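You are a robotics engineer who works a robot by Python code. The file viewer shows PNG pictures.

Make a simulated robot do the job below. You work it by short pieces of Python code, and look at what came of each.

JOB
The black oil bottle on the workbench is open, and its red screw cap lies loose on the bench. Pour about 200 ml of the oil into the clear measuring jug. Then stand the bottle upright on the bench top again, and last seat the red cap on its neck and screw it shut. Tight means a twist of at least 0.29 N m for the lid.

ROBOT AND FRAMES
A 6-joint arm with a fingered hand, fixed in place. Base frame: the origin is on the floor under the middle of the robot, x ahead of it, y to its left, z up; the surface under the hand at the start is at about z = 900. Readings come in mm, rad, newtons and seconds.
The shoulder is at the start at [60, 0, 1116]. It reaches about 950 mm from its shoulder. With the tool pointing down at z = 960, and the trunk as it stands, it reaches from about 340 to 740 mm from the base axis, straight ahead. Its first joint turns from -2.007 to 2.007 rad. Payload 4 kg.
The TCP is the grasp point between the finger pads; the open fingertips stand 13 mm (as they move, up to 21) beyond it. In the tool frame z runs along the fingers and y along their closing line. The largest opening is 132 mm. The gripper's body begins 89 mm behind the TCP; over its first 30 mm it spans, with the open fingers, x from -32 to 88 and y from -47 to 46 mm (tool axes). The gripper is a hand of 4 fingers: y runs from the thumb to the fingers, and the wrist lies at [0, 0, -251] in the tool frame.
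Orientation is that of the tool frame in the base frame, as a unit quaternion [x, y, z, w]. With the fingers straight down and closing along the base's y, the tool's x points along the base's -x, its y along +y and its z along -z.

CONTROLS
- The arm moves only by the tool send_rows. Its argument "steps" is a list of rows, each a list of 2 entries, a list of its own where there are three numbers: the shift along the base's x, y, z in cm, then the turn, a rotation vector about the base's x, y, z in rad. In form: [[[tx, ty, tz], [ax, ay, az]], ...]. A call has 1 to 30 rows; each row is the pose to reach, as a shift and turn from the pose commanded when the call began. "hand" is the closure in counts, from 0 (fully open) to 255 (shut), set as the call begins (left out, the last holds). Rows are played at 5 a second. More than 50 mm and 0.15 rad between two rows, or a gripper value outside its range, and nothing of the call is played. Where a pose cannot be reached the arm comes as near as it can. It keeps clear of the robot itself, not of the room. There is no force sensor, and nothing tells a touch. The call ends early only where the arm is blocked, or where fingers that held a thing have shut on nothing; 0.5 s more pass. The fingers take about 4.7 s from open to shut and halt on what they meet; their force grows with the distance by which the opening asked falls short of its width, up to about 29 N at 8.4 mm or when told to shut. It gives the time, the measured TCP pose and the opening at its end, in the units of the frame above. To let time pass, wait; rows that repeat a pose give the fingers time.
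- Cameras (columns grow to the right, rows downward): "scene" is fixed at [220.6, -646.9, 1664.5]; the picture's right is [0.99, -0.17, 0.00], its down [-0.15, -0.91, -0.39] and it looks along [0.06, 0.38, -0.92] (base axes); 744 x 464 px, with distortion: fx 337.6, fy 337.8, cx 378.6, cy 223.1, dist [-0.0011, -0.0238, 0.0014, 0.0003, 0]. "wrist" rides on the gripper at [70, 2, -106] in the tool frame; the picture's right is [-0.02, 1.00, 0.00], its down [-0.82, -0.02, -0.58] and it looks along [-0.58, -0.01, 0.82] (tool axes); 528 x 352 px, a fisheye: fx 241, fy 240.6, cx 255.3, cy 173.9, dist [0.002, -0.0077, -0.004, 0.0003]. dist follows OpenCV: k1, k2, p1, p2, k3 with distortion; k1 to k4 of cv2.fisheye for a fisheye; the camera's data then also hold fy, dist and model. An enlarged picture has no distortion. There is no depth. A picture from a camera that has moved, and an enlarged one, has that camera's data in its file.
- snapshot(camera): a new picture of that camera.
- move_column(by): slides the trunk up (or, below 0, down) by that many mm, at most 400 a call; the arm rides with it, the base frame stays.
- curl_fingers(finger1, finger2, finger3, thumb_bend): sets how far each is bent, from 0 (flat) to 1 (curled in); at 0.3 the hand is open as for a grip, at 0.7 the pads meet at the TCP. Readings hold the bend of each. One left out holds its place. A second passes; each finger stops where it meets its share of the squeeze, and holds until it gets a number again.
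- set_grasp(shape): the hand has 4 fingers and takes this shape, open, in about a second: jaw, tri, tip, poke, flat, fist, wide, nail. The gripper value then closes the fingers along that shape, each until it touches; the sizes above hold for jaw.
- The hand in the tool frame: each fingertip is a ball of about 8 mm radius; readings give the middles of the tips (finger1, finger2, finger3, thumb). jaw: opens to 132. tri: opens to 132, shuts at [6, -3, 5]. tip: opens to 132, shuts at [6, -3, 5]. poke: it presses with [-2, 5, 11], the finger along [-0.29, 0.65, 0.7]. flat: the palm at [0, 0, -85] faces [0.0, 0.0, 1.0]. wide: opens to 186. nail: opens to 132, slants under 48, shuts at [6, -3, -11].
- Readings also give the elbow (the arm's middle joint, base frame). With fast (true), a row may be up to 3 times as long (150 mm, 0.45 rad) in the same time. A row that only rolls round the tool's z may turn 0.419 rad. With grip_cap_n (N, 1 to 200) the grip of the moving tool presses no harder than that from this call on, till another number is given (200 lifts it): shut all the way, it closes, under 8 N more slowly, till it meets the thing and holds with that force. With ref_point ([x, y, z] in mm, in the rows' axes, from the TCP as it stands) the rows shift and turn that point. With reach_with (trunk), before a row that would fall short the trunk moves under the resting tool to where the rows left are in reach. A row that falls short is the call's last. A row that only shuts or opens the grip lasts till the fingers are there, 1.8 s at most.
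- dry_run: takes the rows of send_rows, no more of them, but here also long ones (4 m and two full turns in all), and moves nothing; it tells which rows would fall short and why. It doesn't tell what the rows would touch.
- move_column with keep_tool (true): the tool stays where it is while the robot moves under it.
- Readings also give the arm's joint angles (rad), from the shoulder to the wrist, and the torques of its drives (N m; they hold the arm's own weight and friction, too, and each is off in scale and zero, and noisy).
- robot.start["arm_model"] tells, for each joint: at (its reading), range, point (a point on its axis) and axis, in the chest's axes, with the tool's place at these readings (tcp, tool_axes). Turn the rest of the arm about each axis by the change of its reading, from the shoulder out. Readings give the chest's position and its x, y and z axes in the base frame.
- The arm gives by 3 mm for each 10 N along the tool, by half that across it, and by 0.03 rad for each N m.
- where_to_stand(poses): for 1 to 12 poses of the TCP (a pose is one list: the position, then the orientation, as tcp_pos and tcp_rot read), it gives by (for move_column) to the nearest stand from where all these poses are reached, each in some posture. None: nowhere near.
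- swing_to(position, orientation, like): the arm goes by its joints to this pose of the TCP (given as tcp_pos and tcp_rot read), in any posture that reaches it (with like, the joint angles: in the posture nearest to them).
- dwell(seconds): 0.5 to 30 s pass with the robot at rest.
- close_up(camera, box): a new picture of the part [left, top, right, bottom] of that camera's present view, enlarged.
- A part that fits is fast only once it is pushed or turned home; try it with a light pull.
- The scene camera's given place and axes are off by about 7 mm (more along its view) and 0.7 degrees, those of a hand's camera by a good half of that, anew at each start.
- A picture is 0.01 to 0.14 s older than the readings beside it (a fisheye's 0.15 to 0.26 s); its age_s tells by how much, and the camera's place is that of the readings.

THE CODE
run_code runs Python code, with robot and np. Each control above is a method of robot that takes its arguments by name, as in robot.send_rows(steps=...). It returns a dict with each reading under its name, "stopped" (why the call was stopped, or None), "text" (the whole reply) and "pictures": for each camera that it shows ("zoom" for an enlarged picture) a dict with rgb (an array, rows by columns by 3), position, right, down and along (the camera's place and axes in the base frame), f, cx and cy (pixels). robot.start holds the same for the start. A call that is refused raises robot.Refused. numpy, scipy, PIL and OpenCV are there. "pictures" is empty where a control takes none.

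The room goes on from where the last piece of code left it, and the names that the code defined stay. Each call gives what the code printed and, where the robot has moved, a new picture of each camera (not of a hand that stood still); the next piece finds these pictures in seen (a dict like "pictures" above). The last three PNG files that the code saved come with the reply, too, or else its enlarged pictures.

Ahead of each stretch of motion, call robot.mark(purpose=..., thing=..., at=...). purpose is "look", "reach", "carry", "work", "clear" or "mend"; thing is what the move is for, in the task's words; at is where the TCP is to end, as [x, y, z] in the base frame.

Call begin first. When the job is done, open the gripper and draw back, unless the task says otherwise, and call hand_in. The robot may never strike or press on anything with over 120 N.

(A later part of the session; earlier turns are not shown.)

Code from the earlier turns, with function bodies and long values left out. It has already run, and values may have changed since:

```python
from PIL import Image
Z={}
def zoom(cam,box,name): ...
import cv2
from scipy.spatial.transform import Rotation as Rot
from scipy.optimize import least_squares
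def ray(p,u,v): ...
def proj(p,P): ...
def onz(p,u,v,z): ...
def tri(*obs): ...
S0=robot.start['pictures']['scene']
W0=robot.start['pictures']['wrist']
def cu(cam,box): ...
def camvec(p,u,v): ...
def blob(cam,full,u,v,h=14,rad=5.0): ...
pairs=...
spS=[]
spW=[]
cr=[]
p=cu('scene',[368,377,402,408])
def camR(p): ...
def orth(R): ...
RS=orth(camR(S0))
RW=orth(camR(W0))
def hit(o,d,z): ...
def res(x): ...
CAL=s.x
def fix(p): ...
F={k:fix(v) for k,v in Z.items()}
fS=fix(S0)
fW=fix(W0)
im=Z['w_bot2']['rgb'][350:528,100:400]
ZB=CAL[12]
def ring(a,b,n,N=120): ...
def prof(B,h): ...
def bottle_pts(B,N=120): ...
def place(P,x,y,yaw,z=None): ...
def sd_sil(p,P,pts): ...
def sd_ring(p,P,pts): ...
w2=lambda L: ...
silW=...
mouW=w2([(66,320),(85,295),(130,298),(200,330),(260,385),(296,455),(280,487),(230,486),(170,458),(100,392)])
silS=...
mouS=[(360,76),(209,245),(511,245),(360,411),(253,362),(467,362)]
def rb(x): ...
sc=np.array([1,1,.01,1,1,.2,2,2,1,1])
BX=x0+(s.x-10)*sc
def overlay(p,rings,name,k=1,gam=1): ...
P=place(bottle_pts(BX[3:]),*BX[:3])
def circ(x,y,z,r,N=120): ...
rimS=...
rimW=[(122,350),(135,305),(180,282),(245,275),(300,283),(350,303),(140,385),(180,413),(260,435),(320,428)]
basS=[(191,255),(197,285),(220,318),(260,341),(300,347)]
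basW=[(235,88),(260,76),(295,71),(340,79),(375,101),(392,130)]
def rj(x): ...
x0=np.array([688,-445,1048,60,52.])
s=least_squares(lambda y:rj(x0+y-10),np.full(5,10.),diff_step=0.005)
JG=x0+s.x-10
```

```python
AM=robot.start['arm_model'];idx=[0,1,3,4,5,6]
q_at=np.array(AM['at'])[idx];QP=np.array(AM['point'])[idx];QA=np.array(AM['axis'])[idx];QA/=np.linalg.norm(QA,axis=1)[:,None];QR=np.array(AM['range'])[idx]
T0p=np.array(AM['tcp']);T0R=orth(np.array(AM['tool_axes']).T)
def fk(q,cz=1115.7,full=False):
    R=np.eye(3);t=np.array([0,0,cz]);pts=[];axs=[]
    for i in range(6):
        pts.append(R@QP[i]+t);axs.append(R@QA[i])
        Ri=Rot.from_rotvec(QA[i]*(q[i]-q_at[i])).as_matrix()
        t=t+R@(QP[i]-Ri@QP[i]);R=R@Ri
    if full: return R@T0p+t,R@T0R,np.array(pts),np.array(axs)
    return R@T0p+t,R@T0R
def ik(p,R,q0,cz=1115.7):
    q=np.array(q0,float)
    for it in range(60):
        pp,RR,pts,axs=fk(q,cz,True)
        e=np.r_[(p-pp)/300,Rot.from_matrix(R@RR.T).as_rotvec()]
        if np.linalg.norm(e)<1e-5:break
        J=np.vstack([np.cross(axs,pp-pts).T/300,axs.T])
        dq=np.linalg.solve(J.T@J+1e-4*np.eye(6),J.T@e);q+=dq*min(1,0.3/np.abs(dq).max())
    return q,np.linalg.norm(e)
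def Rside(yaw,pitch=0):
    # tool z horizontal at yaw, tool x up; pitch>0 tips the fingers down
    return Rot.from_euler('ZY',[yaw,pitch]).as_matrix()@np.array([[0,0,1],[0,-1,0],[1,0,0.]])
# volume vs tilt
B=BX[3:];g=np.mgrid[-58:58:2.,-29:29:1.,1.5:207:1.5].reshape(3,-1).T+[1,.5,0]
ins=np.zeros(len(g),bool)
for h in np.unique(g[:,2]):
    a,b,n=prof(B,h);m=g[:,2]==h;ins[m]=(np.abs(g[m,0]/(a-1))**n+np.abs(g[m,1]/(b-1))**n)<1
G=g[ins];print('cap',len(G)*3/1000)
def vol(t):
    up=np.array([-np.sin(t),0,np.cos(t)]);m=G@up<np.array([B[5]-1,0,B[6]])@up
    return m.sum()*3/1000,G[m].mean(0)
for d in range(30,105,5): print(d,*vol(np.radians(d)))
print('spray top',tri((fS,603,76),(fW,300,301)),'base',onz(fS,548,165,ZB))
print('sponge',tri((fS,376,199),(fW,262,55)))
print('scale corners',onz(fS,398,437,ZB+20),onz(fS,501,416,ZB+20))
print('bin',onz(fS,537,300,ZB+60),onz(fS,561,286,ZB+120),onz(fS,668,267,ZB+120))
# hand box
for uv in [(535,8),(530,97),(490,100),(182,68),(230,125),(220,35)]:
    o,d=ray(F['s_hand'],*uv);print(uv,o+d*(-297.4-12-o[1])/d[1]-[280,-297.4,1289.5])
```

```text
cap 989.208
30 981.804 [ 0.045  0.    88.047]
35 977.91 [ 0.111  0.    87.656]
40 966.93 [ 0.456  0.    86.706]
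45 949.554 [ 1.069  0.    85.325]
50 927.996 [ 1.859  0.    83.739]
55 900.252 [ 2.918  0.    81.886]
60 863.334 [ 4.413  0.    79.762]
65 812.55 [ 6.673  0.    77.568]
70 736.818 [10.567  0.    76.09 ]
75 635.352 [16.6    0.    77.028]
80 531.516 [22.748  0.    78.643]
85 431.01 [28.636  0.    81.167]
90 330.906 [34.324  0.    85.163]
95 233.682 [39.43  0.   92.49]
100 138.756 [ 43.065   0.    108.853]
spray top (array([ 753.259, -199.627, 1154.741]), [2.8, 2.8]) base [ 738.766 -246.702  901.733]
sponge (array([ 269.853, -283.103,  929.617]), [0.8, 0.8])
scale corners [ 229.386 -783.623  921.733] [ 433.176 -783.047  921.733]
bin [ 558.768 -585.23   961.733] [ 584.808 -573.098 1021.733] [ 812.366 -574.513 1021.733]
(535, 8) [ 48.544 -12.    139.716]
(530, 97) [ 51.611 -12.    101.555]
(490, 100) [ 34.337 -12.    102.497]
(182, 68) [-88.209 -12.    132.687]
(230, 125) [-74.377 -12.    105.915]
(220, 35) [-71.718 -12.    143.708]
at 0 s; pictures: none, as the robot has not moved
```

```python
HG=88.
BC=np.array([BX[0],BX[1],ZB+HG]);yg=BX[2]
def allik(p,R,cz=1115.7):
    out=[]
    a=-np.arctan2(p[1],p[0]-60)
    for j5 in (-2,-.7,.7,2):
        for j6 in (-1.2,1.2):
            q,e=ik(p,R,[a,1.0,1.2,j5,j6,0],cz)
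            q=(q+np.pi)%(2*np.pi)-np.pi
            if e<1e-3 and q[2]>0 and not any(np.allclose(q,o,atol=1e-2) for o in out): out.append(q)
    return [(q,bool(np.all(q>QR[:,0])&np.all(q<QR[:,1]))) for q in out]
Rg=Rside(yg)
lipT=np.array([BX[9]-HG,0,BX[8]])
for cz in (1115.7,1000):
    print('cz',cz)
    print('pre',allik(BC-90*Rg[:,2],Rg,cz));print('grasp',allik(BC,Rg,cz))
    for yp in (-0.32,0.0):
      for t in (0,20,40,60,75,90):
        R=Rside(yp,np.radians(t));lip=np.array([JG[0],JG[1],1105+(90-t)*0.3])-(20+(90-t)*.9)*np.array([np.cos(yp),np.sin(yp),0])
        print(yp,t,lip-R@lipT,allik(lip-R@lipT,R,cz))
```

```text
cz 1115.7
pre [(array([ 1.85 ,  1.278,  1.152, -1.541, -1.545,  2.282]), True), (array([ 1.85 ,  1.278,  1.152,  1.601,  1.545, -0.859]), True)]
grasp [(array([ 1.704,  1.303,  1.084, -1.435, -1.444,  2.316]), True), (array([ 1.704,  1.303,  1.084,  1.707,  1.444, -0.825]), True)]
-0.32 0 [ 576.045 -410.283 1012.712] [(array([ 0.874,  0.979,  1.992, -0.56 , -1.426,  1.661]), True), (array([ 0.874,  0.979,  1.992,  2.581,  1.426, -1.481]), True)]
-0.32 20 [ 555.371 -403.432 1019.686] [(array([ 0.882,  0.746,  2.059, -0.666, -0.945,  1.79 ]), True), (array([ 0.882,  0.746,  2.059,  2.476,  0.945, -1.352]), True)]
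-0.32 40 [ 541.186 -398.732 1039.484] [(array([ 0.848,  0.578,  1.934, -1.185, -0.43 ,  2.362]), True), (array([ 0.848,  0.578,  1.935,  1.957,  0.43 , -0.779]), True)]
-0.32 60 [ 537.263 -397.432 1068.992] [(array([ 0.785,  0.558,  1.617, -2.686, -0.536, -2.38 ]), True), (array([0.785, 0.558, 1.617, 0.455, 0.536, 0.762]), True)]
-0.32 75 [ 542.635 -399.212 1094.95 ] [(array([ 0.733,  0.666,  1.234, -3.018, -1.005, -2.037]), False), (array([0.733, 0.666, 1.234, 0.123, 1.005, 1.104]), True)]
-0.32 90 [ 555.743 -403.556 1121.9  ] [(array([ 0.683,  0.988,  0.459, -0.   ,  1.695,  1.207]), True), (array([ 0.683,  0.988,  0.459,  3.142, -1.695, -1.934]), False)]
0.0 0 [ 570.06  -447.371 1012.712] [(array([ 1.047,  1.068,  1.651, -1.086, -1.364,  1.943]), True), (array([ 1.047,  1.068,  1.651,  2.056,  1.364, -1.199]), True)]
0.0 20 [ 548.28  -447.371 1019.686] [(array([ 1.058,  0.868,  1.71 , -1.323, -1.005,  2.155]), True), (array([ 1.058,  0.868,  1.71 ,  1.818,  1.006, -0.986]), True)]
0.0 40 [ 533.337 -447.371 1039.484] [(array([ 1.01 ,  0.725,  1.614, -1.841, -0.739,  2.702]), True), (array([ 1.01 ,  0.725,  1.614,  1.301,  0.739, -0.44 ]), True)]
0.0 60 [ 529.204 -447.371 1068.992] [(array([ 0.916,  0.7  ,  1.342, -2.582, -0.844, -2.811]), True), (array([0.916, 0.7  , 1.342, 0.559, 0.844, 0.331]), True)]
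0.0 75 [ 534.863 -447.371 1094.95 ] [(array([0.829, 0.798, 0.974, 0.206, 1.198, 0.683]), True), (array([ 0.829,  0.798,  0.974, -2.935, -1.198, -2.459]), False)]
0.0 90 [ 548.672 -447.371 1121.9  ] []
cz 1000
pre [(array([ 1.85 ,  1.057,  1.232, -1.545, -1.541,  2.423]), True), (array([ 1.85 ,  1.057,  1.232,  1.597,  1.541, -0.719]), True)]
grasp [(array([ 1.704,  1.083,  1.169, -1.453, -1.427,  2.452]), True), (array([ 1.704,  1.083,  1.169,  1.688,  1.427, -0.69 ]), True)]
-0.32 0 [ 576.045 -410.283 1012.712] [(array([ 0.874,  0.7  ,  2.037, -0.592, -1.23 ,  1.792]), True), (array([ 0.874,  0.7  ,  2.037,  2.55 ,  1.23 , -1.35 ]), True)]
-0.32 20 [ 555.371 -403.432 1019.686] [(array([ 0.882,  0.496,  2.01 , -0.853, -0.727,  2.066]), True), (array([ 0.882,  0.496,  2.01 ,  2.289,  0.727, -1.075]), True)]
-0.32 40 [ 541.186 -398.732 1039.484] [(array([ 0.848,  0.397,  1.794, -1.916, -0.422, -3.125]), False), (array([0.848, 0.397, 1.794, 1.226, 0.422, 0.017]), True)]
-0.32 60 [ 537.263 -397.432 1068.992] [(array([ 0.785,  0.462,  1.384, -2.836, -0.843, -2.188]), True), (array([0.785, 0.462, 1.384, 0.305, 0.843, 0.954]), True)]
-0.32 75 [ 542.635 -399.212 1094.95 ] [(array([ 0.733,  0.66 ,  0.86 , -3.036, -1.382, -1.991]), False), (array([0.733, 0.66 , 0.86 , 0.106, 1.382, 1.151]), True)]
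-0.32 90 [ 555.743 -403.556 1121.9  ] []
0.0 0 [ 570.06  -447.371 1012.712] [(array([ 1.047,  0.829,  1.695, -1.13 , -1.277,  2.122]), True), (array([ 1.047,  0.829,  1.695,  2.011,  1.277, -1.02 ]), True)]
0.0 20 [ 548.28  -447.371 1019.686] [(array([ 1.058,  0.663,  1.663, -1.489, -0.964,  2.453]), True), (array([ 1.058,  0.663,  1.663,  1.652,  0.964, -0.688]), True)]
0.0 40 [ 533.337 -447.371 1039.484] [(array([ 1.01 ,  0.579,  1.47 , -2.105, -0.854,  3.077]), False), (array([ 1.01 ,  0.579,  1.47 ,  1.037,  0.854, -0.065]), True)]
0.0 60 [ 529.204 -447.371 1068.992] [(array([ 0.916,  0.636,  1.074, -2.689, -1.135, -2.619]), True), (array([0.916, 0.636, 1.074, 0.453, 1.135, 0.523]), True)]
0.0 75 [ 534.863 -447.371 1094.95 ] [(array([ 0.829,  0.972,  0.208, -2.945, -1.778, -2.342]), False), (array([0.829, 0.963, 0.228, 0.196, 1.767, 0.797]), True), (array([ 0.829,  0.963,  0.23 , -2.946, -1.766, -2.344]), False), (array([0.829, 0.972, 0.209, 0.196, 1.777, 0.8  ]), True)]
0.0 90 [ 548.672 -447.371 1121.9  ] []
at 0 s; pictures: none, as the robot has not moved
```

```python
from scipy.spatial.transform import Slerp
from scipy.spatial import cKDTree
ST={'p':np.array([280.,-297.7,1289.5]),'R':Rot.from_quat([0,1,0,0]).as_matrix(),'r':robot.start}
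LOG=[]
def rows_of(poses):
    return [[list(map(float,(p-ST['p'])/10)),list(map(float,Rot.from_matrix(R@ST['R'].T).as_rotvec()))] for p,R in poses]
def meas(r=None):
    r=r or ST['r'];return np.array(r['tcp_pos'],float),Rot.from_quat(r['tcp_rot']).as_matrix()
def report(r):
    p,R=meas(r)
    print('t',r['time'],'stopped',r['stopped'],'pos',p,'err',p-ST['p'],'rerr',Rot.from_matrix(R@ST['R'].T).as_rotvec(),'open',r['opening'])
    print(' q',r['joint angles'],'tau',r['joint torques'],'chest',r['chest position'][2]);print(' tips',np.array(r['fingertips']).tolist(),r['bend'])
def go(poses,quiet=False,**kw):
    r=robot.send_rows(steps=rows_of(poses),**kw)
    ST['p'],ST['R']=poses[-1][0].copy(),poses[-1][1].copy();ST['r']=r;LOG.append((ST['p'],ST['R'],r))
    if not quiet: report(r)
    if r['stopped']: print(r['text'])
    return r
def check(poses,show=True):
    q=np.array(ST['r']['joint angles'])[idx];cz=ST['r']['chest position'][2];pp,RR=ST['p'],ST['R'];Q=[]
    for p,R in poses:
        q2,e=ik(p,R,q,cz)
        if show: print(p.round(0),'d %.0f %.3f'%(np.linalg.norm(p-pp),Rot.from_matrix(R@RR.T).magnitude()),q2.round(2),'dq %.2f'%np.abs(q2-q).max(),'' if e<1e-3 and np.all(q2>QR[:,0]) and np.all(q2<QR[:,1]) else 'BAD')
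        q,pp,RR=q2,p,R;Q.append(q)
    return np.array(Q)
def sample(f,vmax=40,wmax=0.13,nin=2,nout=3,n=None):
    u=np.linspace(0,1,401);P=[f(x) for x in u]
    d=[((np.linalg.norm(b[0]-a[0])/vmax)**4+(Rot.from_matrix(b[1]@a[1].T).magnitude()/wmax)**4)**.25 for a,b in zip(P,P[1:])]
    s=np.r_[0,np.cumsum(d)];N=n or max(2,int(np.ceil(s[-1]+(nin+nout)/2)))
    w=np.minimum(1,np.minimum(np.arange(1,N+1)/(nin+1),np.arange(N,0,-1)/(nout+1)))
    return [f(float(np.interp(c,s,u))) for c in np.cumsum(w)/w.sum()*s[-1]]
def bez(C,u):
    C=[np.array(c,float) for c in C]
    while len(C)>1: C=[a*(1-u)+b*u for a,b in zip(C,C[1:])]
    return C[0]
def sm(u,a=0,b=1):
    s=np.clip((u-a)/(b-a),0,1);return s*s*(3-2*s)
def slerp(R0,R1,u): return Rot.from_rotvec(Rot.from_matrix(R1@R0.T).as_rotvec()*u).as_matrix()@R0
handpts=np.array([[x,y,z] for x in(-28,28) for y,z in[(82,13),(-82,13),(66,13),(-66,13),(75,-30),(-75,-30),(55,-30),(-55,-30),(60,-60),(-60,-60),(46,-89),(-46,-89),(0,-85)]]+[[88,y,z] for y in(-20,20) for z in(-95,-140)]+[[-52,y,z] for y in(-20,20) for z in(-100,-140)]+[[x,y,-251] for x in(-50,50) for y in(-50,50)],float)
HG=85.;yg=BX[2];Rg=Rside(yg);BC=np.array([BX[0],BX[1],ZB+HG])
pre=BC-80*Rg[:,2]
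p0,R0=ST['p'],ST['R']
def f(u): return bez([p0,[215,-480,1270],[105,-655,1110],pre],u),slerp(R0,Rg,1-(1-min(1,u/0.92))**1.4)
path=sample(f,wmax=0.135);check(path)
tree=cKDTree(place(bottle_pts(BX[3:]),*BX[:3]).reshape(-1,3))
print([int(tree.query(handpts@R.T+p)[0].min()) for p,R in path],[int((handpts@R.T+p)[:,2].min()) for p,R in path])
print(robot.dry_run(steps=rows_of(path))['text'])
```

```text
[ 278. -303. 1289.] d 6 0.044 [ 0.93  0.08  1.49 -0.02  1.55 -2.53] dq 0.03 
[ 274. -314. 1287.] d 12 0.088 [ 0.93  0.06  1.51 -0.06  1.5  -2.59] dq 0.06 
[ 268. -331. 1284.] d 18 0.132 [ 0.93  0.04  1.56 -0.12  1.4  -2.68] dq 0.10 
[ 261. -347. 1281.] d 18 0.132 [ 0.94  0.01  1.63 -0.18  1.28 -2.76] dq 0.11 
[ 255. -364. 1276.] d 19 0.132 [ 0.96 -0.02  1.7  -0.22  1.16 -2.84] dq 0.13 
[ 248. -381. 1271.] d 19 0.131 [ 0.98 -0.04  1.77 -0.26  1.02 -2.93] dq 0.14 
[ 240. -398. 1265.] d 19 0.131 [ 1.02 -0.07  1.85 -0.29  0.86 -3.02] dq 0.15 BAD
[ 233. -414. 1258.] d 20 0.131 [ 1.07 -0.08  1.94 -0.31  0.7  -3.13] dq 0.17 BAD
[ 225. -431. 1251.] d 20 0.131 [ 1.13 -0.09  2.01 -0.29  0.52 -3.27] dq 0.18 BAD
[ 218. -448. 1243.] d 20 0.131 [ 1.2  -0.08  2.09 -0.21  0.33 -3.48] dq 0.21 BAD
[ 210. -465. 1233.] d 21 0.131 [ 1.28 -0.06  2.15  0.21  0.16 -4.03] dq 0.55 BAD
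[ 202. -482. 1224.] d 21 0.130 [ 1.36 -0.02  2.21  1.66  0.15 -5.62] dq 1.59 BAD
[ 194. -499. 1213.] d 21 0.130 [ 1.44  0.04  2.24  2.1   0.33 -6.2 ] dq 0.58 BAD
[ 187. -516. 1201.] d 22 0.130 [ 1.53  0.12  2.26  2.17  0.52 -6.43] dq 0.23 BAD
[ 179. -532. 1188.] d 22 0.130 [ 1.6   0.21  2.25  2.17  0.7  -6.59] dq 0.18 BAD
[ 171. -549. 1175.] d 23 0.130 [ 1.66  0.32  2.21  2.13  0.87 -6.72] dq 0.16 BAD
[ 164. -565. 1160.] d 23 0.129 [ 1.72  0.42  2.16  2.07  1.   -6.82] dq 0.14 BAD
[ 157. -581. 1145.] d 23 0.129 [ 1.76  0.54  2.07  1.99  1.12 -6.91] dq 0.12 BAD
[ 151. -596. 1128.] d 24 0.129 [ 1.8   0.65  1.97  1.92  1.22 -6.98] dq 0.11 BAD
[ 145. -611. 1110.] d 24 0.128 [ 1.82  0.76  1.84  1.84  1.3  -7.04] dq 0.13 BAD
[ 140. -626. 1090.] d 25 0.127 [ 1.84  0.88  1.7   1.76  1.38 -7.08] dq 0.15 BAD
[ 136. -639. 1067.] d 27 0.126 [ 1.85  0.99  1.53  1.69  1.45 -7.11] dq 0.17 BAD
[ 134. -652. 1041.] d 30 0.121 [ 1.85  1.12  1.34  1.63  1.51 -7.13] dq 0.19 BAD
[ 135. -661. 1015.] d 27 0.066 [ 1.85  1.22  1.2   1.6   1.54 -7.13] dq 0.14 BAD
[ 138. -666.  996.] d 20 0.000 [ 1.84  1.26  1.16  1.61  1.54 -7.14] dq 0.05 BAD
[ 141. -667.  987.] d 10 0.000 [ 1.83  1.29  1.14  1.61  1.53 -7.14] dq 0.02 BAD
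[336, 327, 315, 305, 295, 287, 278, 270, 260, 249, 228, 205, 182, 159, 133, 109, 87, 70, 56, 45, 39, 39, 43, 46, 46, 46] [1273, 1266, 1255, 1244, 1232, 1220, 1208, 1196, 1184, 1172, 1161, 1149, 1138, 1126, 1115, 1104, 1093, 1082, 1070, 1057, 1040, 1016, 988, 963, 944, 934]
would fall short: row 8, 9, 10, 11, 12, 13, 14, 15, 16, 17, 18, 19, 20, 21, 22, 23, 24, 25, 26 (row 8: joint 6 at its end (1 is at the shoulder); short by 18.0 mm and 0.122 rad; another posture of the arm reaches the last pose; with reach_with the robot looks for a place from which the rows are in reach)
fingertips at the last pose, as now bent (base frame): [[122.0, -739.0, 1005.0], [122.0, -739.0, 969.0], [168.0, -598.0, 969.0], [168.0, -598.0, 1005.0]]
at 0 s; pictures: scene, wrist
```

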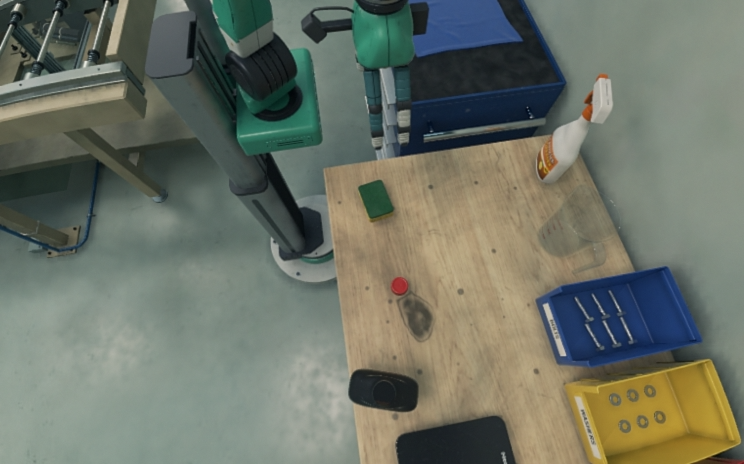

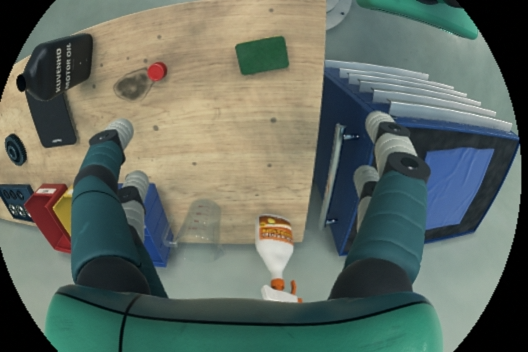

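```python
qs=np.array(ST['r']['joint angles'])[idx];qg,_=ik(pre,Rg,[1.83,1.29,1.14,1.61,1.53,-0.86])
def f(u):
    w=1-(1-min(1,u/0.92))**1.4
    return bez([p0,[270,-480,1270],[95,-655,1110],pre],u),fk(qs+(qg-qs)*w)[1]
path=sample(f,wmax=0.14);path[-1]=(pre,Rg);check(path)
print(len(path),[int(tree.query(handpts@R.T+p)[0].min()) for p,R in path],[int((handpts@R.T+p)[:,2].min()) for p,R in path])
print(robot.dry_run(steps=rows_of(path))['text'])
```

```text
[ 280. -303. 1289.] d 5 0.045 [ 0.96  0.1   1.46  0.02  1.59 -2.49] dq 0.02 
[ 279. -313. 1287.] d 11 0.090 [ 1.01  0.14  1.42  0.07  1.62 -2.46] dq 0.05 
[ 277. -329. 1285.] d 16 0.135 [ 1.07  0.2   1.36  0.13  1.67 -2.41] dq 0.07 
[ 274. -344. 1282.] d 16 0.135 [ 1.14  0.25  1.3   0.2   1.71 -2.36] dq 0.06 
[ 271. -359. 1278.] d 16 0.135 [ 1.19  0.3   1.25  0.26  1.74 -2.29] dq 0.06 
[ 267. -375. 1273.] d 16 0.135 [ 1.25  0.36  1.21  0.32  1.78 -2.22] dq 0.07 
[ 262. -390. 1268.] d 17 0.135 [ 1.3   0.41  1.16  0.38  1.81 -2.15] dq 0.08 
[ 257. -405. 1262.] d 17 0.135 [ 1.35  0.46  1.13  0.44  1.84 -2.07] dq 0.08 
[ 252. -420. 1256.] d 17 0.135 [ 1.4   0.51  1.09  0.5   1.86 -1.98] dq 0.08 
[ 246. -435. 1249.] d 17 0.135 [ 1.44  0.56  1.06  0.56  1.87 -1.9 ] dq 0.08 
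[ 239. -450. 1242.] d 18 0.135 [ 1.48  0.61  1.04  0.62  1.89 -1.81] dq 0.09 
[ 233. -464. 1234.] d 18 0.135 [ 1.52  0.65  1.02  0.68  1.89 -1.73] dq 0.09 
[ 226. -479. 1225.] d 18 0.135 [ 1.56  0.7   1.    0.74  1.89 -1.64] dq 0.09 
[ 218. -494. 1216.] d 19 0.134 [ 1.6   0.74  0.99  0.8   1.88 -1.56] dq 0.08 
[ 211. -508. 1206.] d 19 0.134 [ 1.63  0.78  0.99  0.86  1.87 -1.47] dq 0.08 
[ 203. -522. 1196.] d 19 0.134 [ 1.67  0.82  0.99  0.92  1.86 -1.39] dq 0.08 
[ 195. -537. 1185.] d 20 0.134 [ 1.7   0.85  1.    0.97  1.84 -1.32] dq 0.08 
[ 187. -551. 1173.] d 20 0.134 [ 1.72  0.89  1.01  1.03  1.81 -1.24] dq 0.07 
[ 179. -565. 1161.] d 20 0.134 [ 1.75  0.92  1.02  1.09  1.79 -1.18] dq 0.07 
[ 171. -578. 1147.] d 21 0.133 [ 1.77  0.95  1.04  1.15  1.76 -1.11] dq 0.06 
[ 163. -592. 1133.] d 21 0.133 [ 1.8   0.99  1.07  1.21  1.73 -1.06] dq 0.06 
[ 155. -605. 1118.] d 21 0.133 [ 1.81  1.02  1.09  1.27  1.69 -1.  ] dq 0.06 
[ 148. -617. 1101.] d 22 0.133 [ 1.83  1.05  1.12  1.33  1.66 -0.95] dq 0.06 
[ 142. -630. 1083.] d 23 0.132 [ 1.84  1.09  1.15  1.4   1.62 -0.91] dq 0.07 
[ 136. -642. 1063.] d 24 0.131 [ 1.85  1.12  1.18  1.47  1.59 -0.88] dq 0.07 
[ 133. -653. 1039.] d 27 0.127 [ 1.85  1.17  1.21  1.55  1.56 -0.86] dq 0.08 
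[ 134. -662. 1015.] d 26 0.071 [ 1.85  1.22  1.2   1.6   1.54 -0.85] dq 0.05 
[ 138. -666.  996.] d 19 0.000 [ 1.84  1.27  1.16  1.61  1.54 -0.85] dq 0.05 
[ 141. -667.  987.] d 10 0.000 [ 1.83  1.29  1.14  1.61  1.53 -0.86] dq 0.02 
29 [336, 326, 311, 292, 274, 258, 242, 229, 217, 206, 197, 190, 183, 175, 167, 158, 131, 105, 80, 58, 39, 31, 29, 23, 30, 41, 47, 47, 46] [1273, 1267, 1258, 1249, 1239, 1229, 1220, 1209, 1198, 1186, 1174, 1163, 1151, 1140, 1129, 1118, 1107, 1097, 1087, 1077, 1067, 1057, 1047, 1035, 1014, 987, 962, 943, 934]
would fall short: row 25 (row 25: the arm is stretched; short by 23.0 mm and 5.69 rad; another posture of the arm reaches the last pose; with reach_with the robot looks for a place from which the rows are in reach)
fingertips at the last pose, as now bent (base frame): [[122.0, -739.0, 1005.0], [122.0, -739.0, 969.0], [168.0, -598.0, 969.0], [168.0, -598.0, 1005.0]]
at 0 s; pictures: scene, wrist
```

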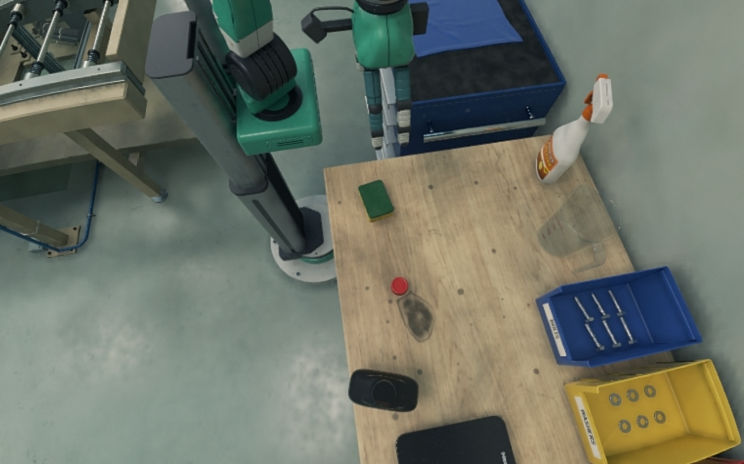

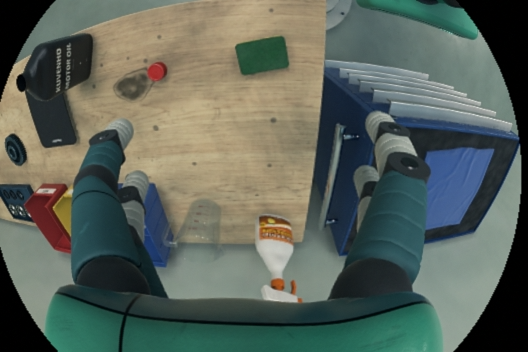

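```python
def rows_of(poses):
    out=[];last=np.zeros(3)
    for p,R in poses:
        v=Rot.from_matrix(R@ST['R'].T).as_rotvec();a=np.linalg.norm(v)
        if a>1e-6: v=min([v/a*(a+2*np.pi*k) for k in(-1,0,1)],key=lambda w:np.linalg.norm(w-last))
        last=v;out.append([list(map(float,(p-ST['p'])/10)),list(map(float,v))])
    return out
def f(u):
    w=1-(1-min(1,u/0.9))**1.4
    return bez([p0,[250,-480,1270],[70,-645,1110],pre],u),fk(qs+(qg-qs)*w)[1]
path=sample(f,wmax=0.14);path[-1]=(pre,Rg);Q=check(path,False);print(Q.max(0),Q.min(0))
cl=[int(tree.query(handpts@R.T+p)[0].min()) for p,R in path];print(len(path),cl)
d=robot.dry_run(steps=rows_of(path));print(d['text'])
if 'would fall short' not in d['text'] and min(cl)>28 and len(path)<=30:
    robot.mark(purpose='reach',thing='black oil bottle',at=list(map(float,BC-8*Rg[:,2])))
    r=go(path,hand=0)
```

```text
[ 1.87   1.285  1.458  1.613  1.896 -0.849] [ 0.96   0.102  1.024  0.023  1.534 -2.494]
29 [336, 326, 310, 292, 274, 258, 244, 231, 220, 211, 203, 197, 189, 182, 174, 159, 134, 109, 86, 66, 50, 47, 40, 34, 39, 47, 49, 47, 46]
every row is in reach
fingertips at the last pose, as now bent (base frame): [[122.0, -739.0, 1005.0], [122.0, -739.0, 969.0], [168.0, -598.0, 969.0], [168.0, -598.0, 1005.0]]
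t 6.2 stopped None pos [ 141.  -666.3  986.1] err [ 0.471  0.498 -0.633] rerr [-0.007  0.003 -0.   ] open 131.8
 q [1.833, 1.286, 0.0, 1.143, 1.613, 1.534, -0.866] tau [-0.12, -31.58, -0.08, -2.34, 0.48, 1.12, -0.09] chest 1115.7
 tips [[18.5, 74.3, 4.8], [-17.7, 73.2, 4.9], [-18.3, -73.9, 5.4], [17.2, -73.5, 4.4]] [0.3, 0.3, 0.3, 0.3]
at 6 s; pictures: scene, wrist
```

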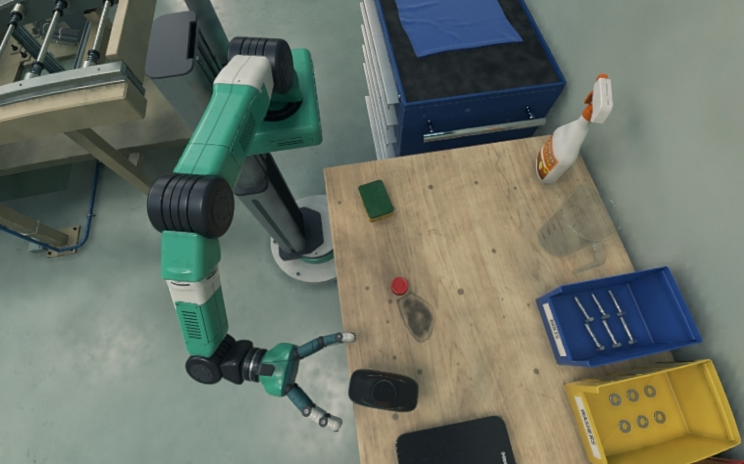

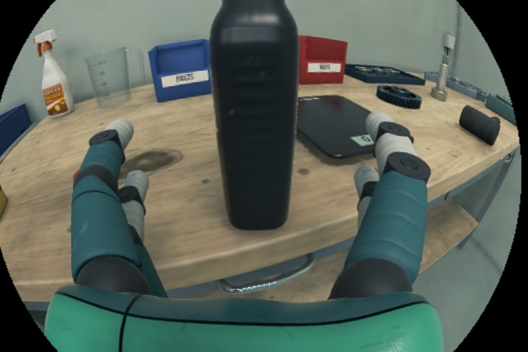

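```python
S1=seen['scene'];W1=seen['wrist'];r1=ST['r']
P=place(bottle_pts(BX[3:]),*BX[:3])
def tips_world(r):
    p,R=meas(r);return np.array(r['fingertips'])@R.T+p
def ballring(p,c,rad=8):
    d=c-p['position'];d/=np.linalg.norm(d);a=np.cross(d,[0.3,0.2,1]);a/=np.linalg.norm(a);b=np.cross(d,a);t=np.linspace(0,6.283,40)
    return c+rad*(np.outer(np.cos(t),a)+np.outer(np.sin(t),b))
w=fix(W1)
overlay(w,list(P[[0,8,14]])+[circ(*JG[:4]),circ(JG[0],JG[1],ZB+1,JG[4])]+[ballring(w,c) for c in tips_world(r1)],'o1.png',2,.8)
Z['s1_hand']=cu('scene',[280,320,430,440]);p=fix(Z['s1_hand'])
overlay(p,[ballring(p,c) for c in tips_world(r1)],'o2.png',2,.8)
Z['w1_jug']=cu('wrist',[78,40,150,112]);p=fix(Z['w1_jug'])
overlay(p,[circ(*JG[:4]),circ(JG[0],JG[1],ZB+1,JG[4])],'o3.png',2)
Z['jug_empty']=cu('scene',[530,212,590,262])
print({a:b for a,b in Z['jug_empty'].items() if a!='rgb'})
Rs_=camR(fS);SP=np.array([hit(fS['position'],Rs_@a,ZB) for a in spS]);print(SP,proj(w,SP))
```

```text
{'position': array([ 220.6, -646.9, 1664.5]), 'right': array([ 0.986, -0.167,  0.   ]), 'down': array([-0.154, -0.91 , -0.385]), 'along': array([ 0.064,  0.38 , -0.923]), 'f': 3108.4, 'cx': -1302.1, 'cy': 104.5, 'age_s': 0.037}
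[[ 180.155 -263.338  901.733]
 [ 417.513 -258.72   901.733]
 [ 535.874 -266.315  901.733]
 [ 526.006 -452.186  901.733]
 [ 423.306 -532.811  901.733]
 [ 215.341 -489.411  901.733]
 [ 262.082 -527.304  901.733]
 [ 248.535 -569.691  901.733]
 [ 249.752 -644.301  901.733]
 [ 295.956 -680.593  901.733]] [[-38.162 264.397]
 [ 10.656 170.922]
 [ 35.332 142.752]
 [ 98.91  124.649]
 [126.083 136.634]
 [ 66.598 231.955]
 [103.343 197.34 ]
 [135.998 197.971]
 [203.214 183.534]
 [226.858 156.222]]
at 6 s; pictures: o1.png, o2.png, o3.png
```

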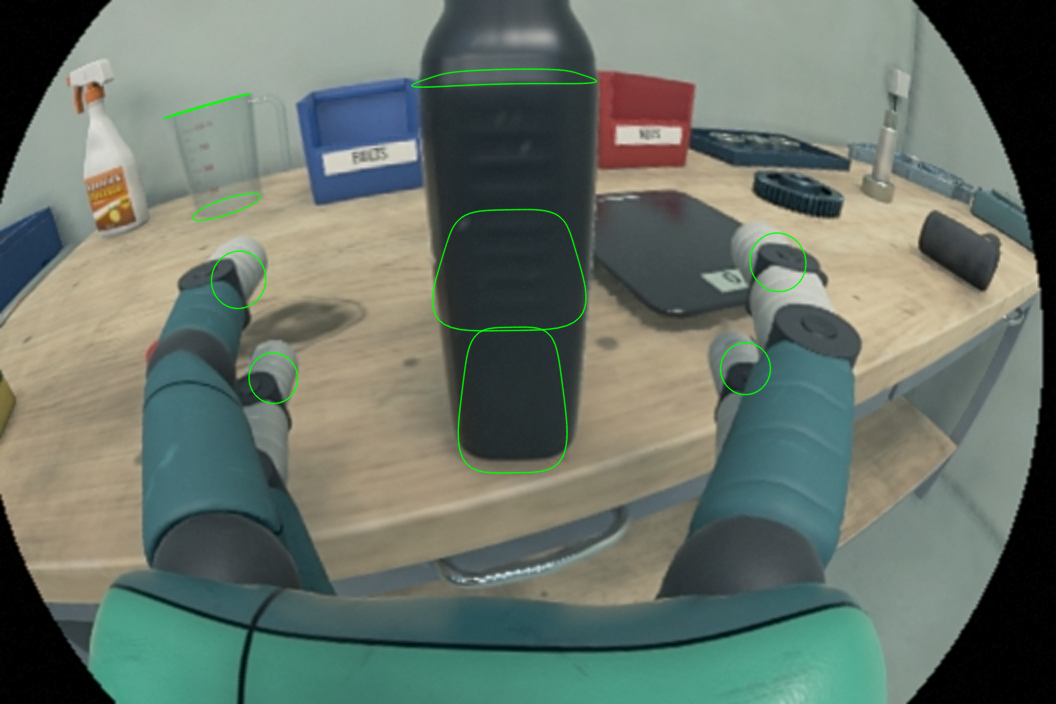

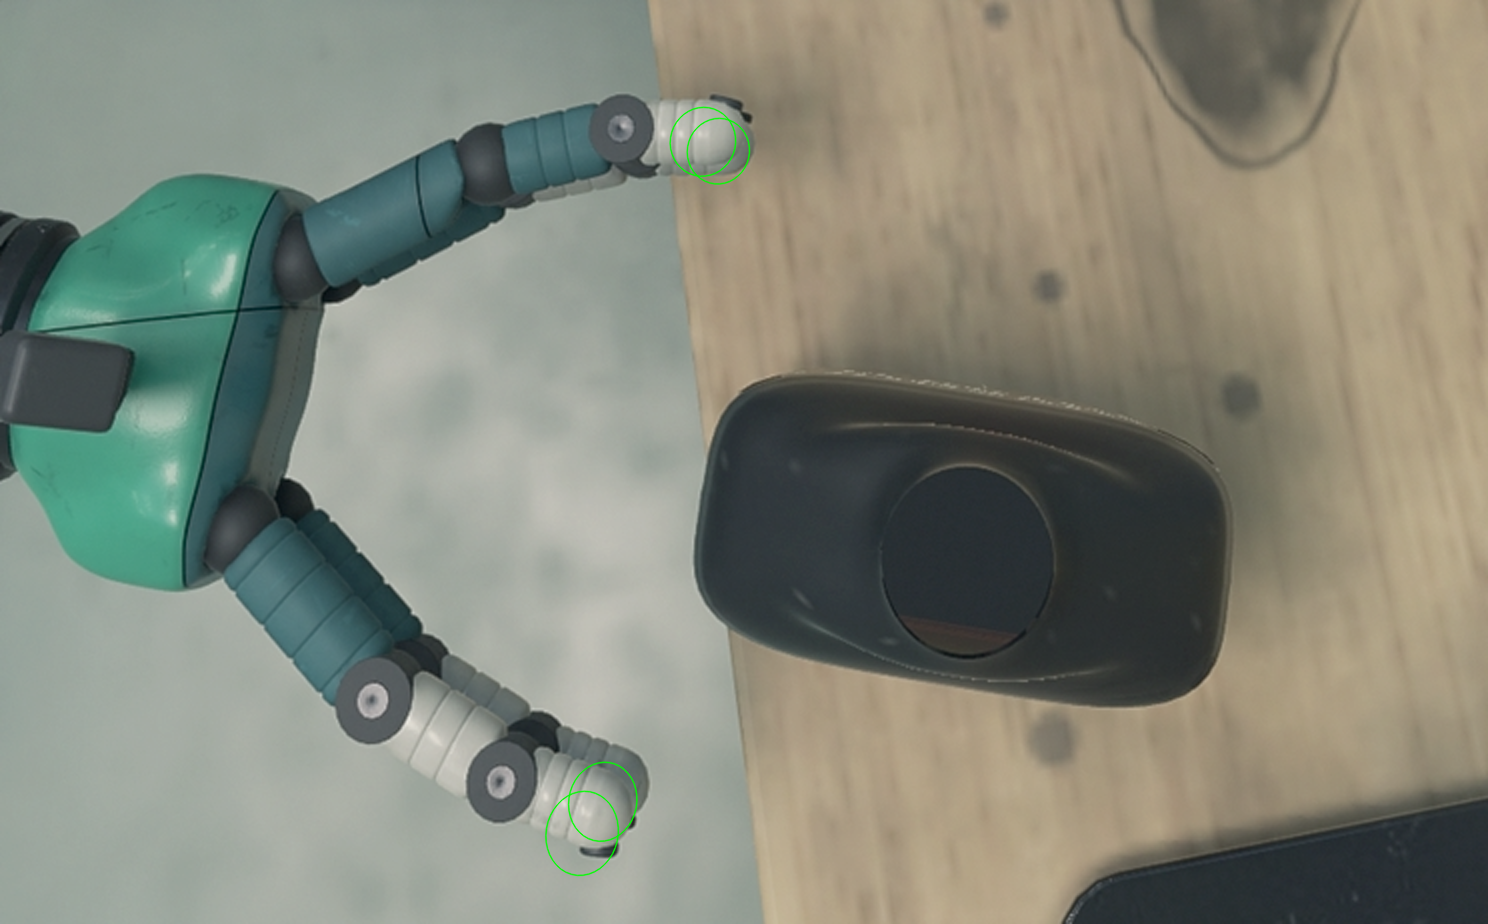

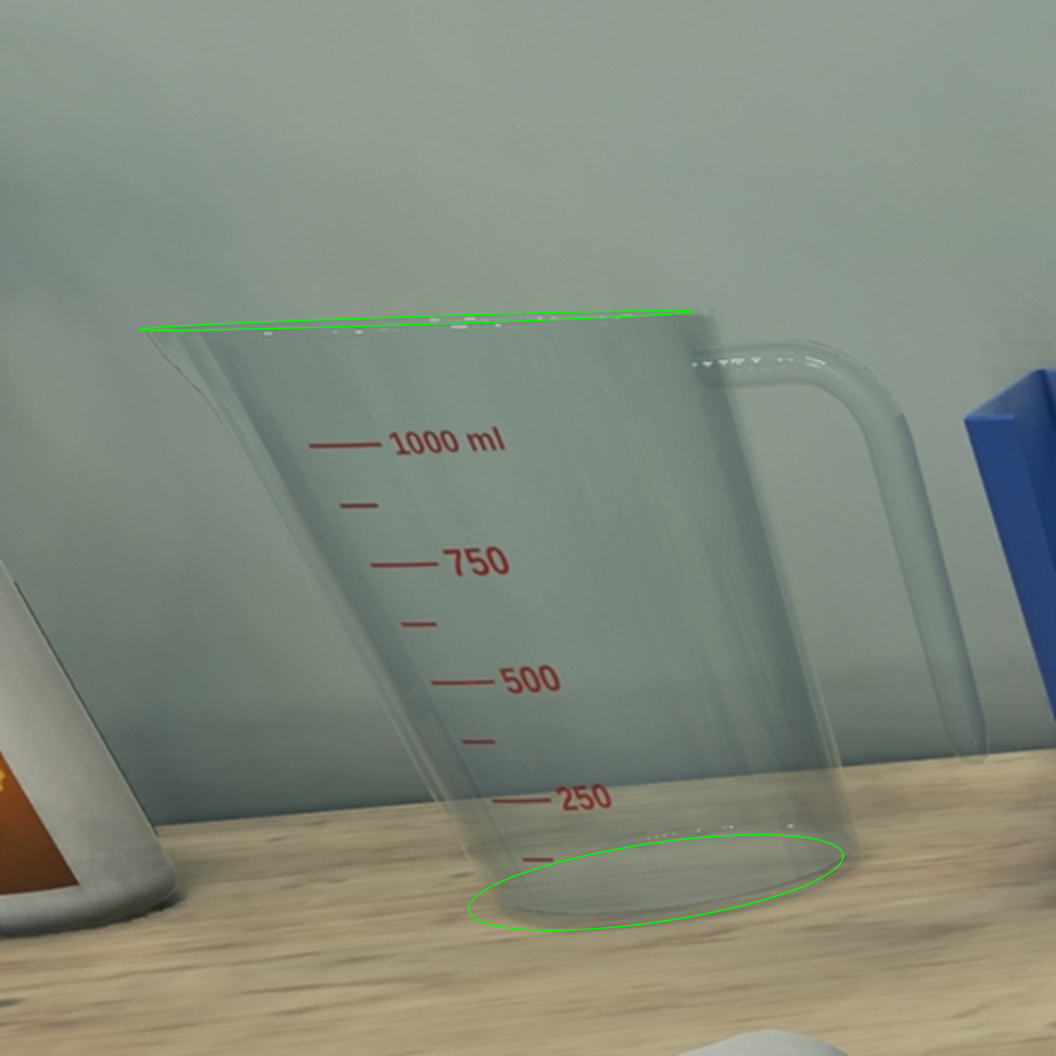

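```python
VIEWS={'S':S0,'W0':W0,'W1':W1};OBS=[];LM={}
for i in range(10):
    LM['sp%d'%i]=SP[i].copy();OBS.append(('S','sp%d'%i,spS[i],0.0004))
    if i<9: OBS.append(('W0','sp%d'%i,spW[i],0.0005))
for n,a,b,c in [('250',(212,242.5),(297.5,114.7),(275,399.7)),('500',(233,222.5),(287,154.6),(246.8,340.7)),('750',(254,203),(276,194.5),(218.5,281.7)),('1000',(275,183.5),(264.7,235.3),(190,221.7))]:
    LM[n]=tri((F['s_jug'],*a),(F['w_jug'],*b))[0]
    OBS+=[('S',n,camvec(Z['s_jug'],*a),.0006),('W0',n,camvec(Z['w_jug'],*b),.0006),('W1',n,camvec(Z['w1_jug'],*c),.0006)]
cr=[]
for i,uv in [(8,(205,181))]:
    v,c=blob('wrist',W1,*uv,rad=7);OBS.append(('W1','sp%d'%i,v,.001));cr.append(c)
v,c=blob('wrist',W1,303.3,171.3,rad=7);OBS.append(('W1','sp10',v,.001));cr.append(c)
v=camvec(Z['s_bot'],423,366);OBS.append(('S','sp10',v,.0008));LM['sp10']=hit(fS['position'],Rs_@v,ZB)
Image.fromarray(np.hstack(cr)).save('spots.png')
def BA():
    global CAL,ZB,fS,VD
    ln=list(LM);vn=[v for v in VIEWS if v!='S'];RV={v:orth(camR(VIEWS[v])) for v in VIEWS}
    def res(x):
        L=dict(zip(ln,x[13:13+3*len(ln)].reshape(-1,3)));D=dict(zip(vn,x[13+3*len(ln):].reshape(-1,6)));r=[];C={}
        for v in VIEWS:
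            c=x[:6] if v=='S' else x[6:12]+D[v]
            C[v]=(VIEWS[v]['position']+RV[v]@c[:3],RV[v]@Rot.from_rotvec(c[3:]).as_matrix())
        for v,l,d,sg in OBS:
            e=C[v][1].T@(L[l]-C[v][0]);r+=list((e/np.linalg.norm(e)-d/np.linalg.norm(d))/sg)
        r+=[(L[l][2]-x[12])/0.1 for l in ln if l.startswith('sp')]
        for v in vn: r+=list(D[v]/np.array([.4]*3+[.001]*3))
        r+=list(x[:3]/np.array([4,4,7]))+list(x[3:6]/0.008)+list(x[6:9]/np.array([2.4,2.4,4]))+list(x[9:12]/0.005)+[(x[12]-900)/5]
        return np.array(r)
    x0=np.r_[CAL,np.ravel([LM[l] for l in ln]),np.zeros(6*len(vn))]
    s=least_squares(res,x0,x_scale='jac');CAL=s.x[:13];ZB=CAL[12]
    for l,v in zip(ln,s.x[13:13+3*len(ln)].reshape(-1,3)): LM[l]=v
    VD=dict(zip(vn,s.x[13+3*len(ln):].reshape(-1,6)))
    fS=fix(S0);print('CAL',CAL.round(4).tolist(),'cost',s.cost,'max',np.abs(s.fun).max());print('sd',np.sqrt(np.diag(np.linalg.inv(s.jac.T@s.jac)))[:13]);print(VD)
BA();print({k:LM[k] for k in('250','500','750','1000')})
F={k:fix(v) for k,v in Z.items()}
w=fix(W1)
sil1=[((u+.5)/2-.5,(v+.5)/2-.5) for u,v in [(444,2),(422,70),(424,150),(433,260),(448,380),(460,440),(510,460),(572,440),(586,340),(595,200),(597,90),(571,2)]]
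def rb2(x): return np.r_[rb(x),sd_sil(w,place(bottle_pts(x[3:]),*x[:3]),sil1)]
x0=BX.copy();s=least_squares(lambda y:rb2(x0+(y-10)*sc),np.full(10,10.),diff_step=0.005);BX=x0+(s.x-10)*sc;print('bottle',BX,s.fun[-12:],s.fun.std())
x0=JG.copy();s=least_squares(lambda y:rj(x0+y-10),np.full(5,10.),diff_step=0.005,loss='soft_l1');JG=x0+s.x-10;print('jug',JG)
print('cap top',tri((F['s_cap'],357,222),(F['w_cap'],268,287)))
P=place(bottle_pts(BX[3:]),*BX[:3])
overlay(w,list(P[[0,8,14]])+[ballring(w,c) for c in tips_world(r1)],'o1.png',2,.8)
overlay(F['w1_jug'],[circ(*JG[:4]),circ(JG[0],JG[1],ZB+1,JG[4])],'o3.png',1)
```

```text
CAL [-1.4354, 1.8494, -12.815, -0.0012, -0.0019, 0.0056, 2.6809, 3.3879, 2.0908, 0.0023, -0.0019, 0.002, 899.2689] cost 7.625403840944935 max 1.830715294131784
sd [2.666 2.271 3.392 0.003 0.003 0.002 1.201 1.151 2.856 0.002 0.002 0.003 2.823]
{'W0': array([ 0.019,  0.098,  0.31 , -0.   ,  0.   ,  0.   ]), 'W1': array([ 0.055, -0.004, -0.289,  0.   , -0.001,  0.   ])}
{'250': array([ 642.591, -440.063,  936.136]), '500': array([ 640.754, -439.607,  966.24 ]), '750': array([ 638.899, -439.312,  994.151]), '1000': array([ 637.132, -439.101, 1020.459])}
bottle [ 216.539 -695.311   -0.321   58.534   27.6      4.485  145.395  205.231   17.058  210.197] [ 3.627  0.686  0.265 -0.513 -0.141  1.748  3.891  2.03  -0.343 -0.435  0.489  3.509] 1.2290225199562137
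jug [ 694.303 -449.777 1043.411   59.588   49.704]
cap top (array([ 289.397, -500.606,  921.199]), [0.2, 0.2])
at 6 s; pictures: spots.png, o1.png, o3.png
```

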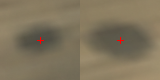

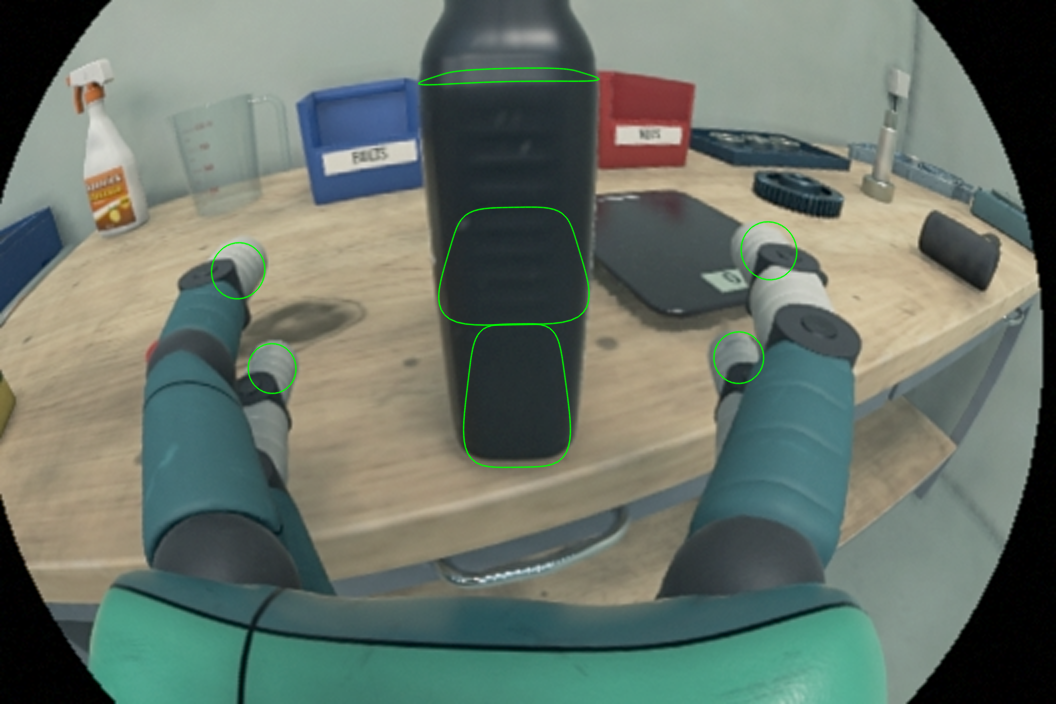

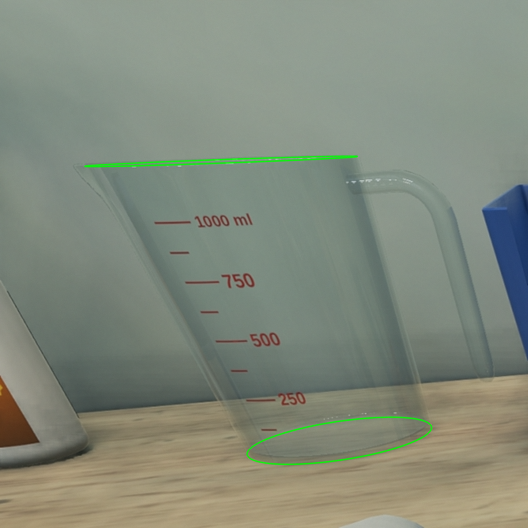

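```python
yg=-0.321;Rg=Rside(yg);HG=86.;BC=np.array([216.8,-694.7,900+HG])
def line(p1,R1=None,**kw):
    p0,R0=ST['p'].copy(),ST['R'].copy();R1=R0 if R1 is None else R1;p1=np.array(p1,float)
    return sample(lambda u:(p0+(p1-p0)*u,slerp(R0,R1,u)),**kw)
pg=BC-8*Rg[:,2]
robot.mark(purpose='reach',thing='black oil bottle',at=list(map(float,pg)))
r=go(line(pg,Rg,n=6),hand=90)
r=go([(pg,Rg)],hand=255)
Z['s2_hand']=cu('scene',[290,330,430,440]);Image.fromarray(Z['s2_hand']['rgb']).save('a.png')
```

```text
t 7.9 stopped None pos [ 208.  -693.   987.3] err [-1.209 -0.824  1.3  ] rerr [ 0.003 -0.     0.003] open 83.0
 q [1.717, 1.314, 0.0, 1.068, 1.695, 1.452, -0.815] tau [-0.38, -30.98, 0.36, -2.9, 0.49, 1.17, -0.05] chest 1115.7
 tips [[17.6, 50.1, 5.5], [-17.8, 49.7, 4.6], [-18.7, -49.6, 4.7], [18.2, -51.7, 4.9]] [0.44, 0.44, 0.44, 0.45]
t 10.0 stopped None pos [ 208.1 -693.   987.7] err [-1.109 -0.824  1.7  ] rerr [0.004 0.001 0.004] open 53.7
 q [1.717, 1.312, 0.0, 1.072, 1.696, 1.452, -0.817] tau [-0.59, -30.15, 0.0, -2.15, 0.05, 1.35, -0.08] chest 1115.7
 tips [[17.6, 31.1, 4.3], [-18.2, 30.9, 4.1], [-18.2, -34.7, 4.8], [18.5, -35.8, 3.6]] [0.57, 0.56, 0.54, 0.52]
at 10 s; pictures: scene, wrist, a.png
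```

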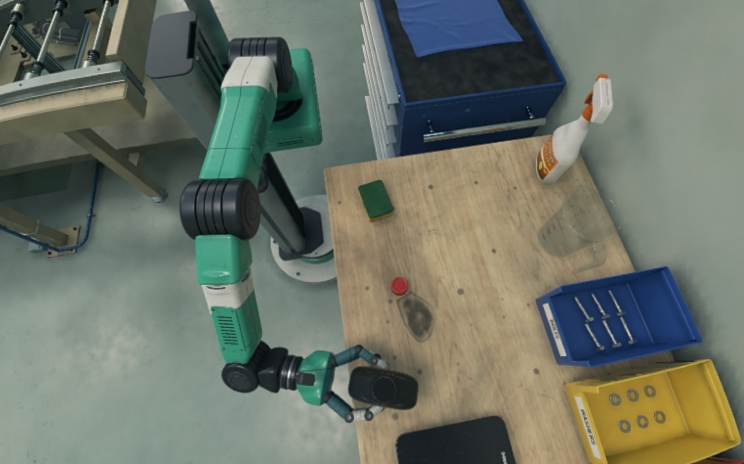

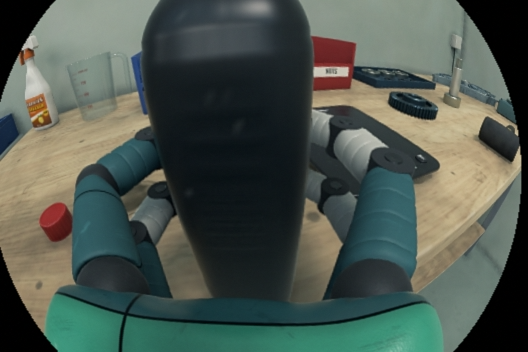

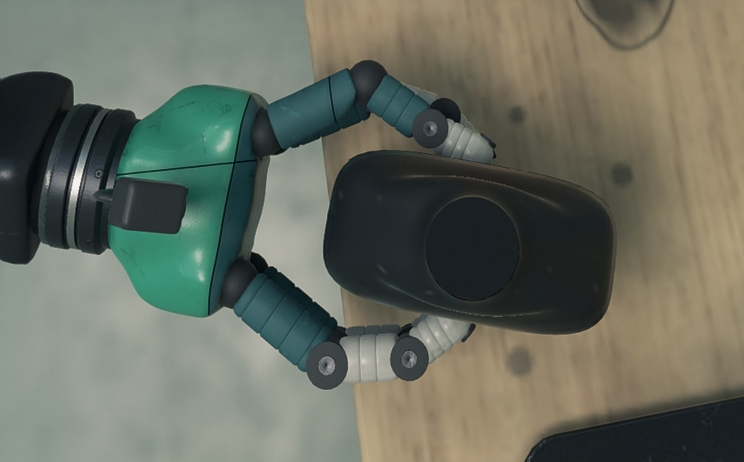

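```python
W2=seen['wrist'];r2=ST['r']
Z['w2_jug']=cu('wrist',[58,45,138,125]);Z['w2_cap']=cu('wrist',[32,197,80,245])
robot.mark(purpose='carry',thing='black oil bottle',at=[540.,-415.,1070.])
r=go(line(pg+[2,6,40],n=5))
W3=r['pictures']['wrist']
Image.fromarray(np.hstack([(255*(w['rgb']/255.)**.6).astype(np.uint8) for w in (W2,W3)])).save('a.png')
Z['s3']=cu('scene',[290,330,430,440]);Image.fromarray(Z['s3']['rgb']).save('b.png')
```

```text
t 11.5 stopped None pos [ 211.6 -686.7 1026.5] err [ 0.391 -0.524  0.5  ] rerr [0.003 0.002 0.003] open 53.6
 q [1.712, 1.213, 0.0, 1.161, 1.696, 1.445, -0.806] tau [-0.12, -36.17, 0.11, -4.26, 1.4, 2.79, -0.04] chest 1115.6
 tips [[17.6, 31.1, 4.3], [-18.2, 30.9, 4.1], [-18.2, -34.7, 4.8], [18.5, -35.8, 3.6]] [0.57, 0.56, 0.54, 0.52]
Traceback (most recent call last):
  File "code16", line 5, in <module>
    W3=r['pictures']['wrist']
       ~~~~~~~~~~~~~^^^^^^^^^
KeyError: 'wrist'
at 11 s; pictures: scene, wrist, 049_zoom.png, 050_zoom.png
```

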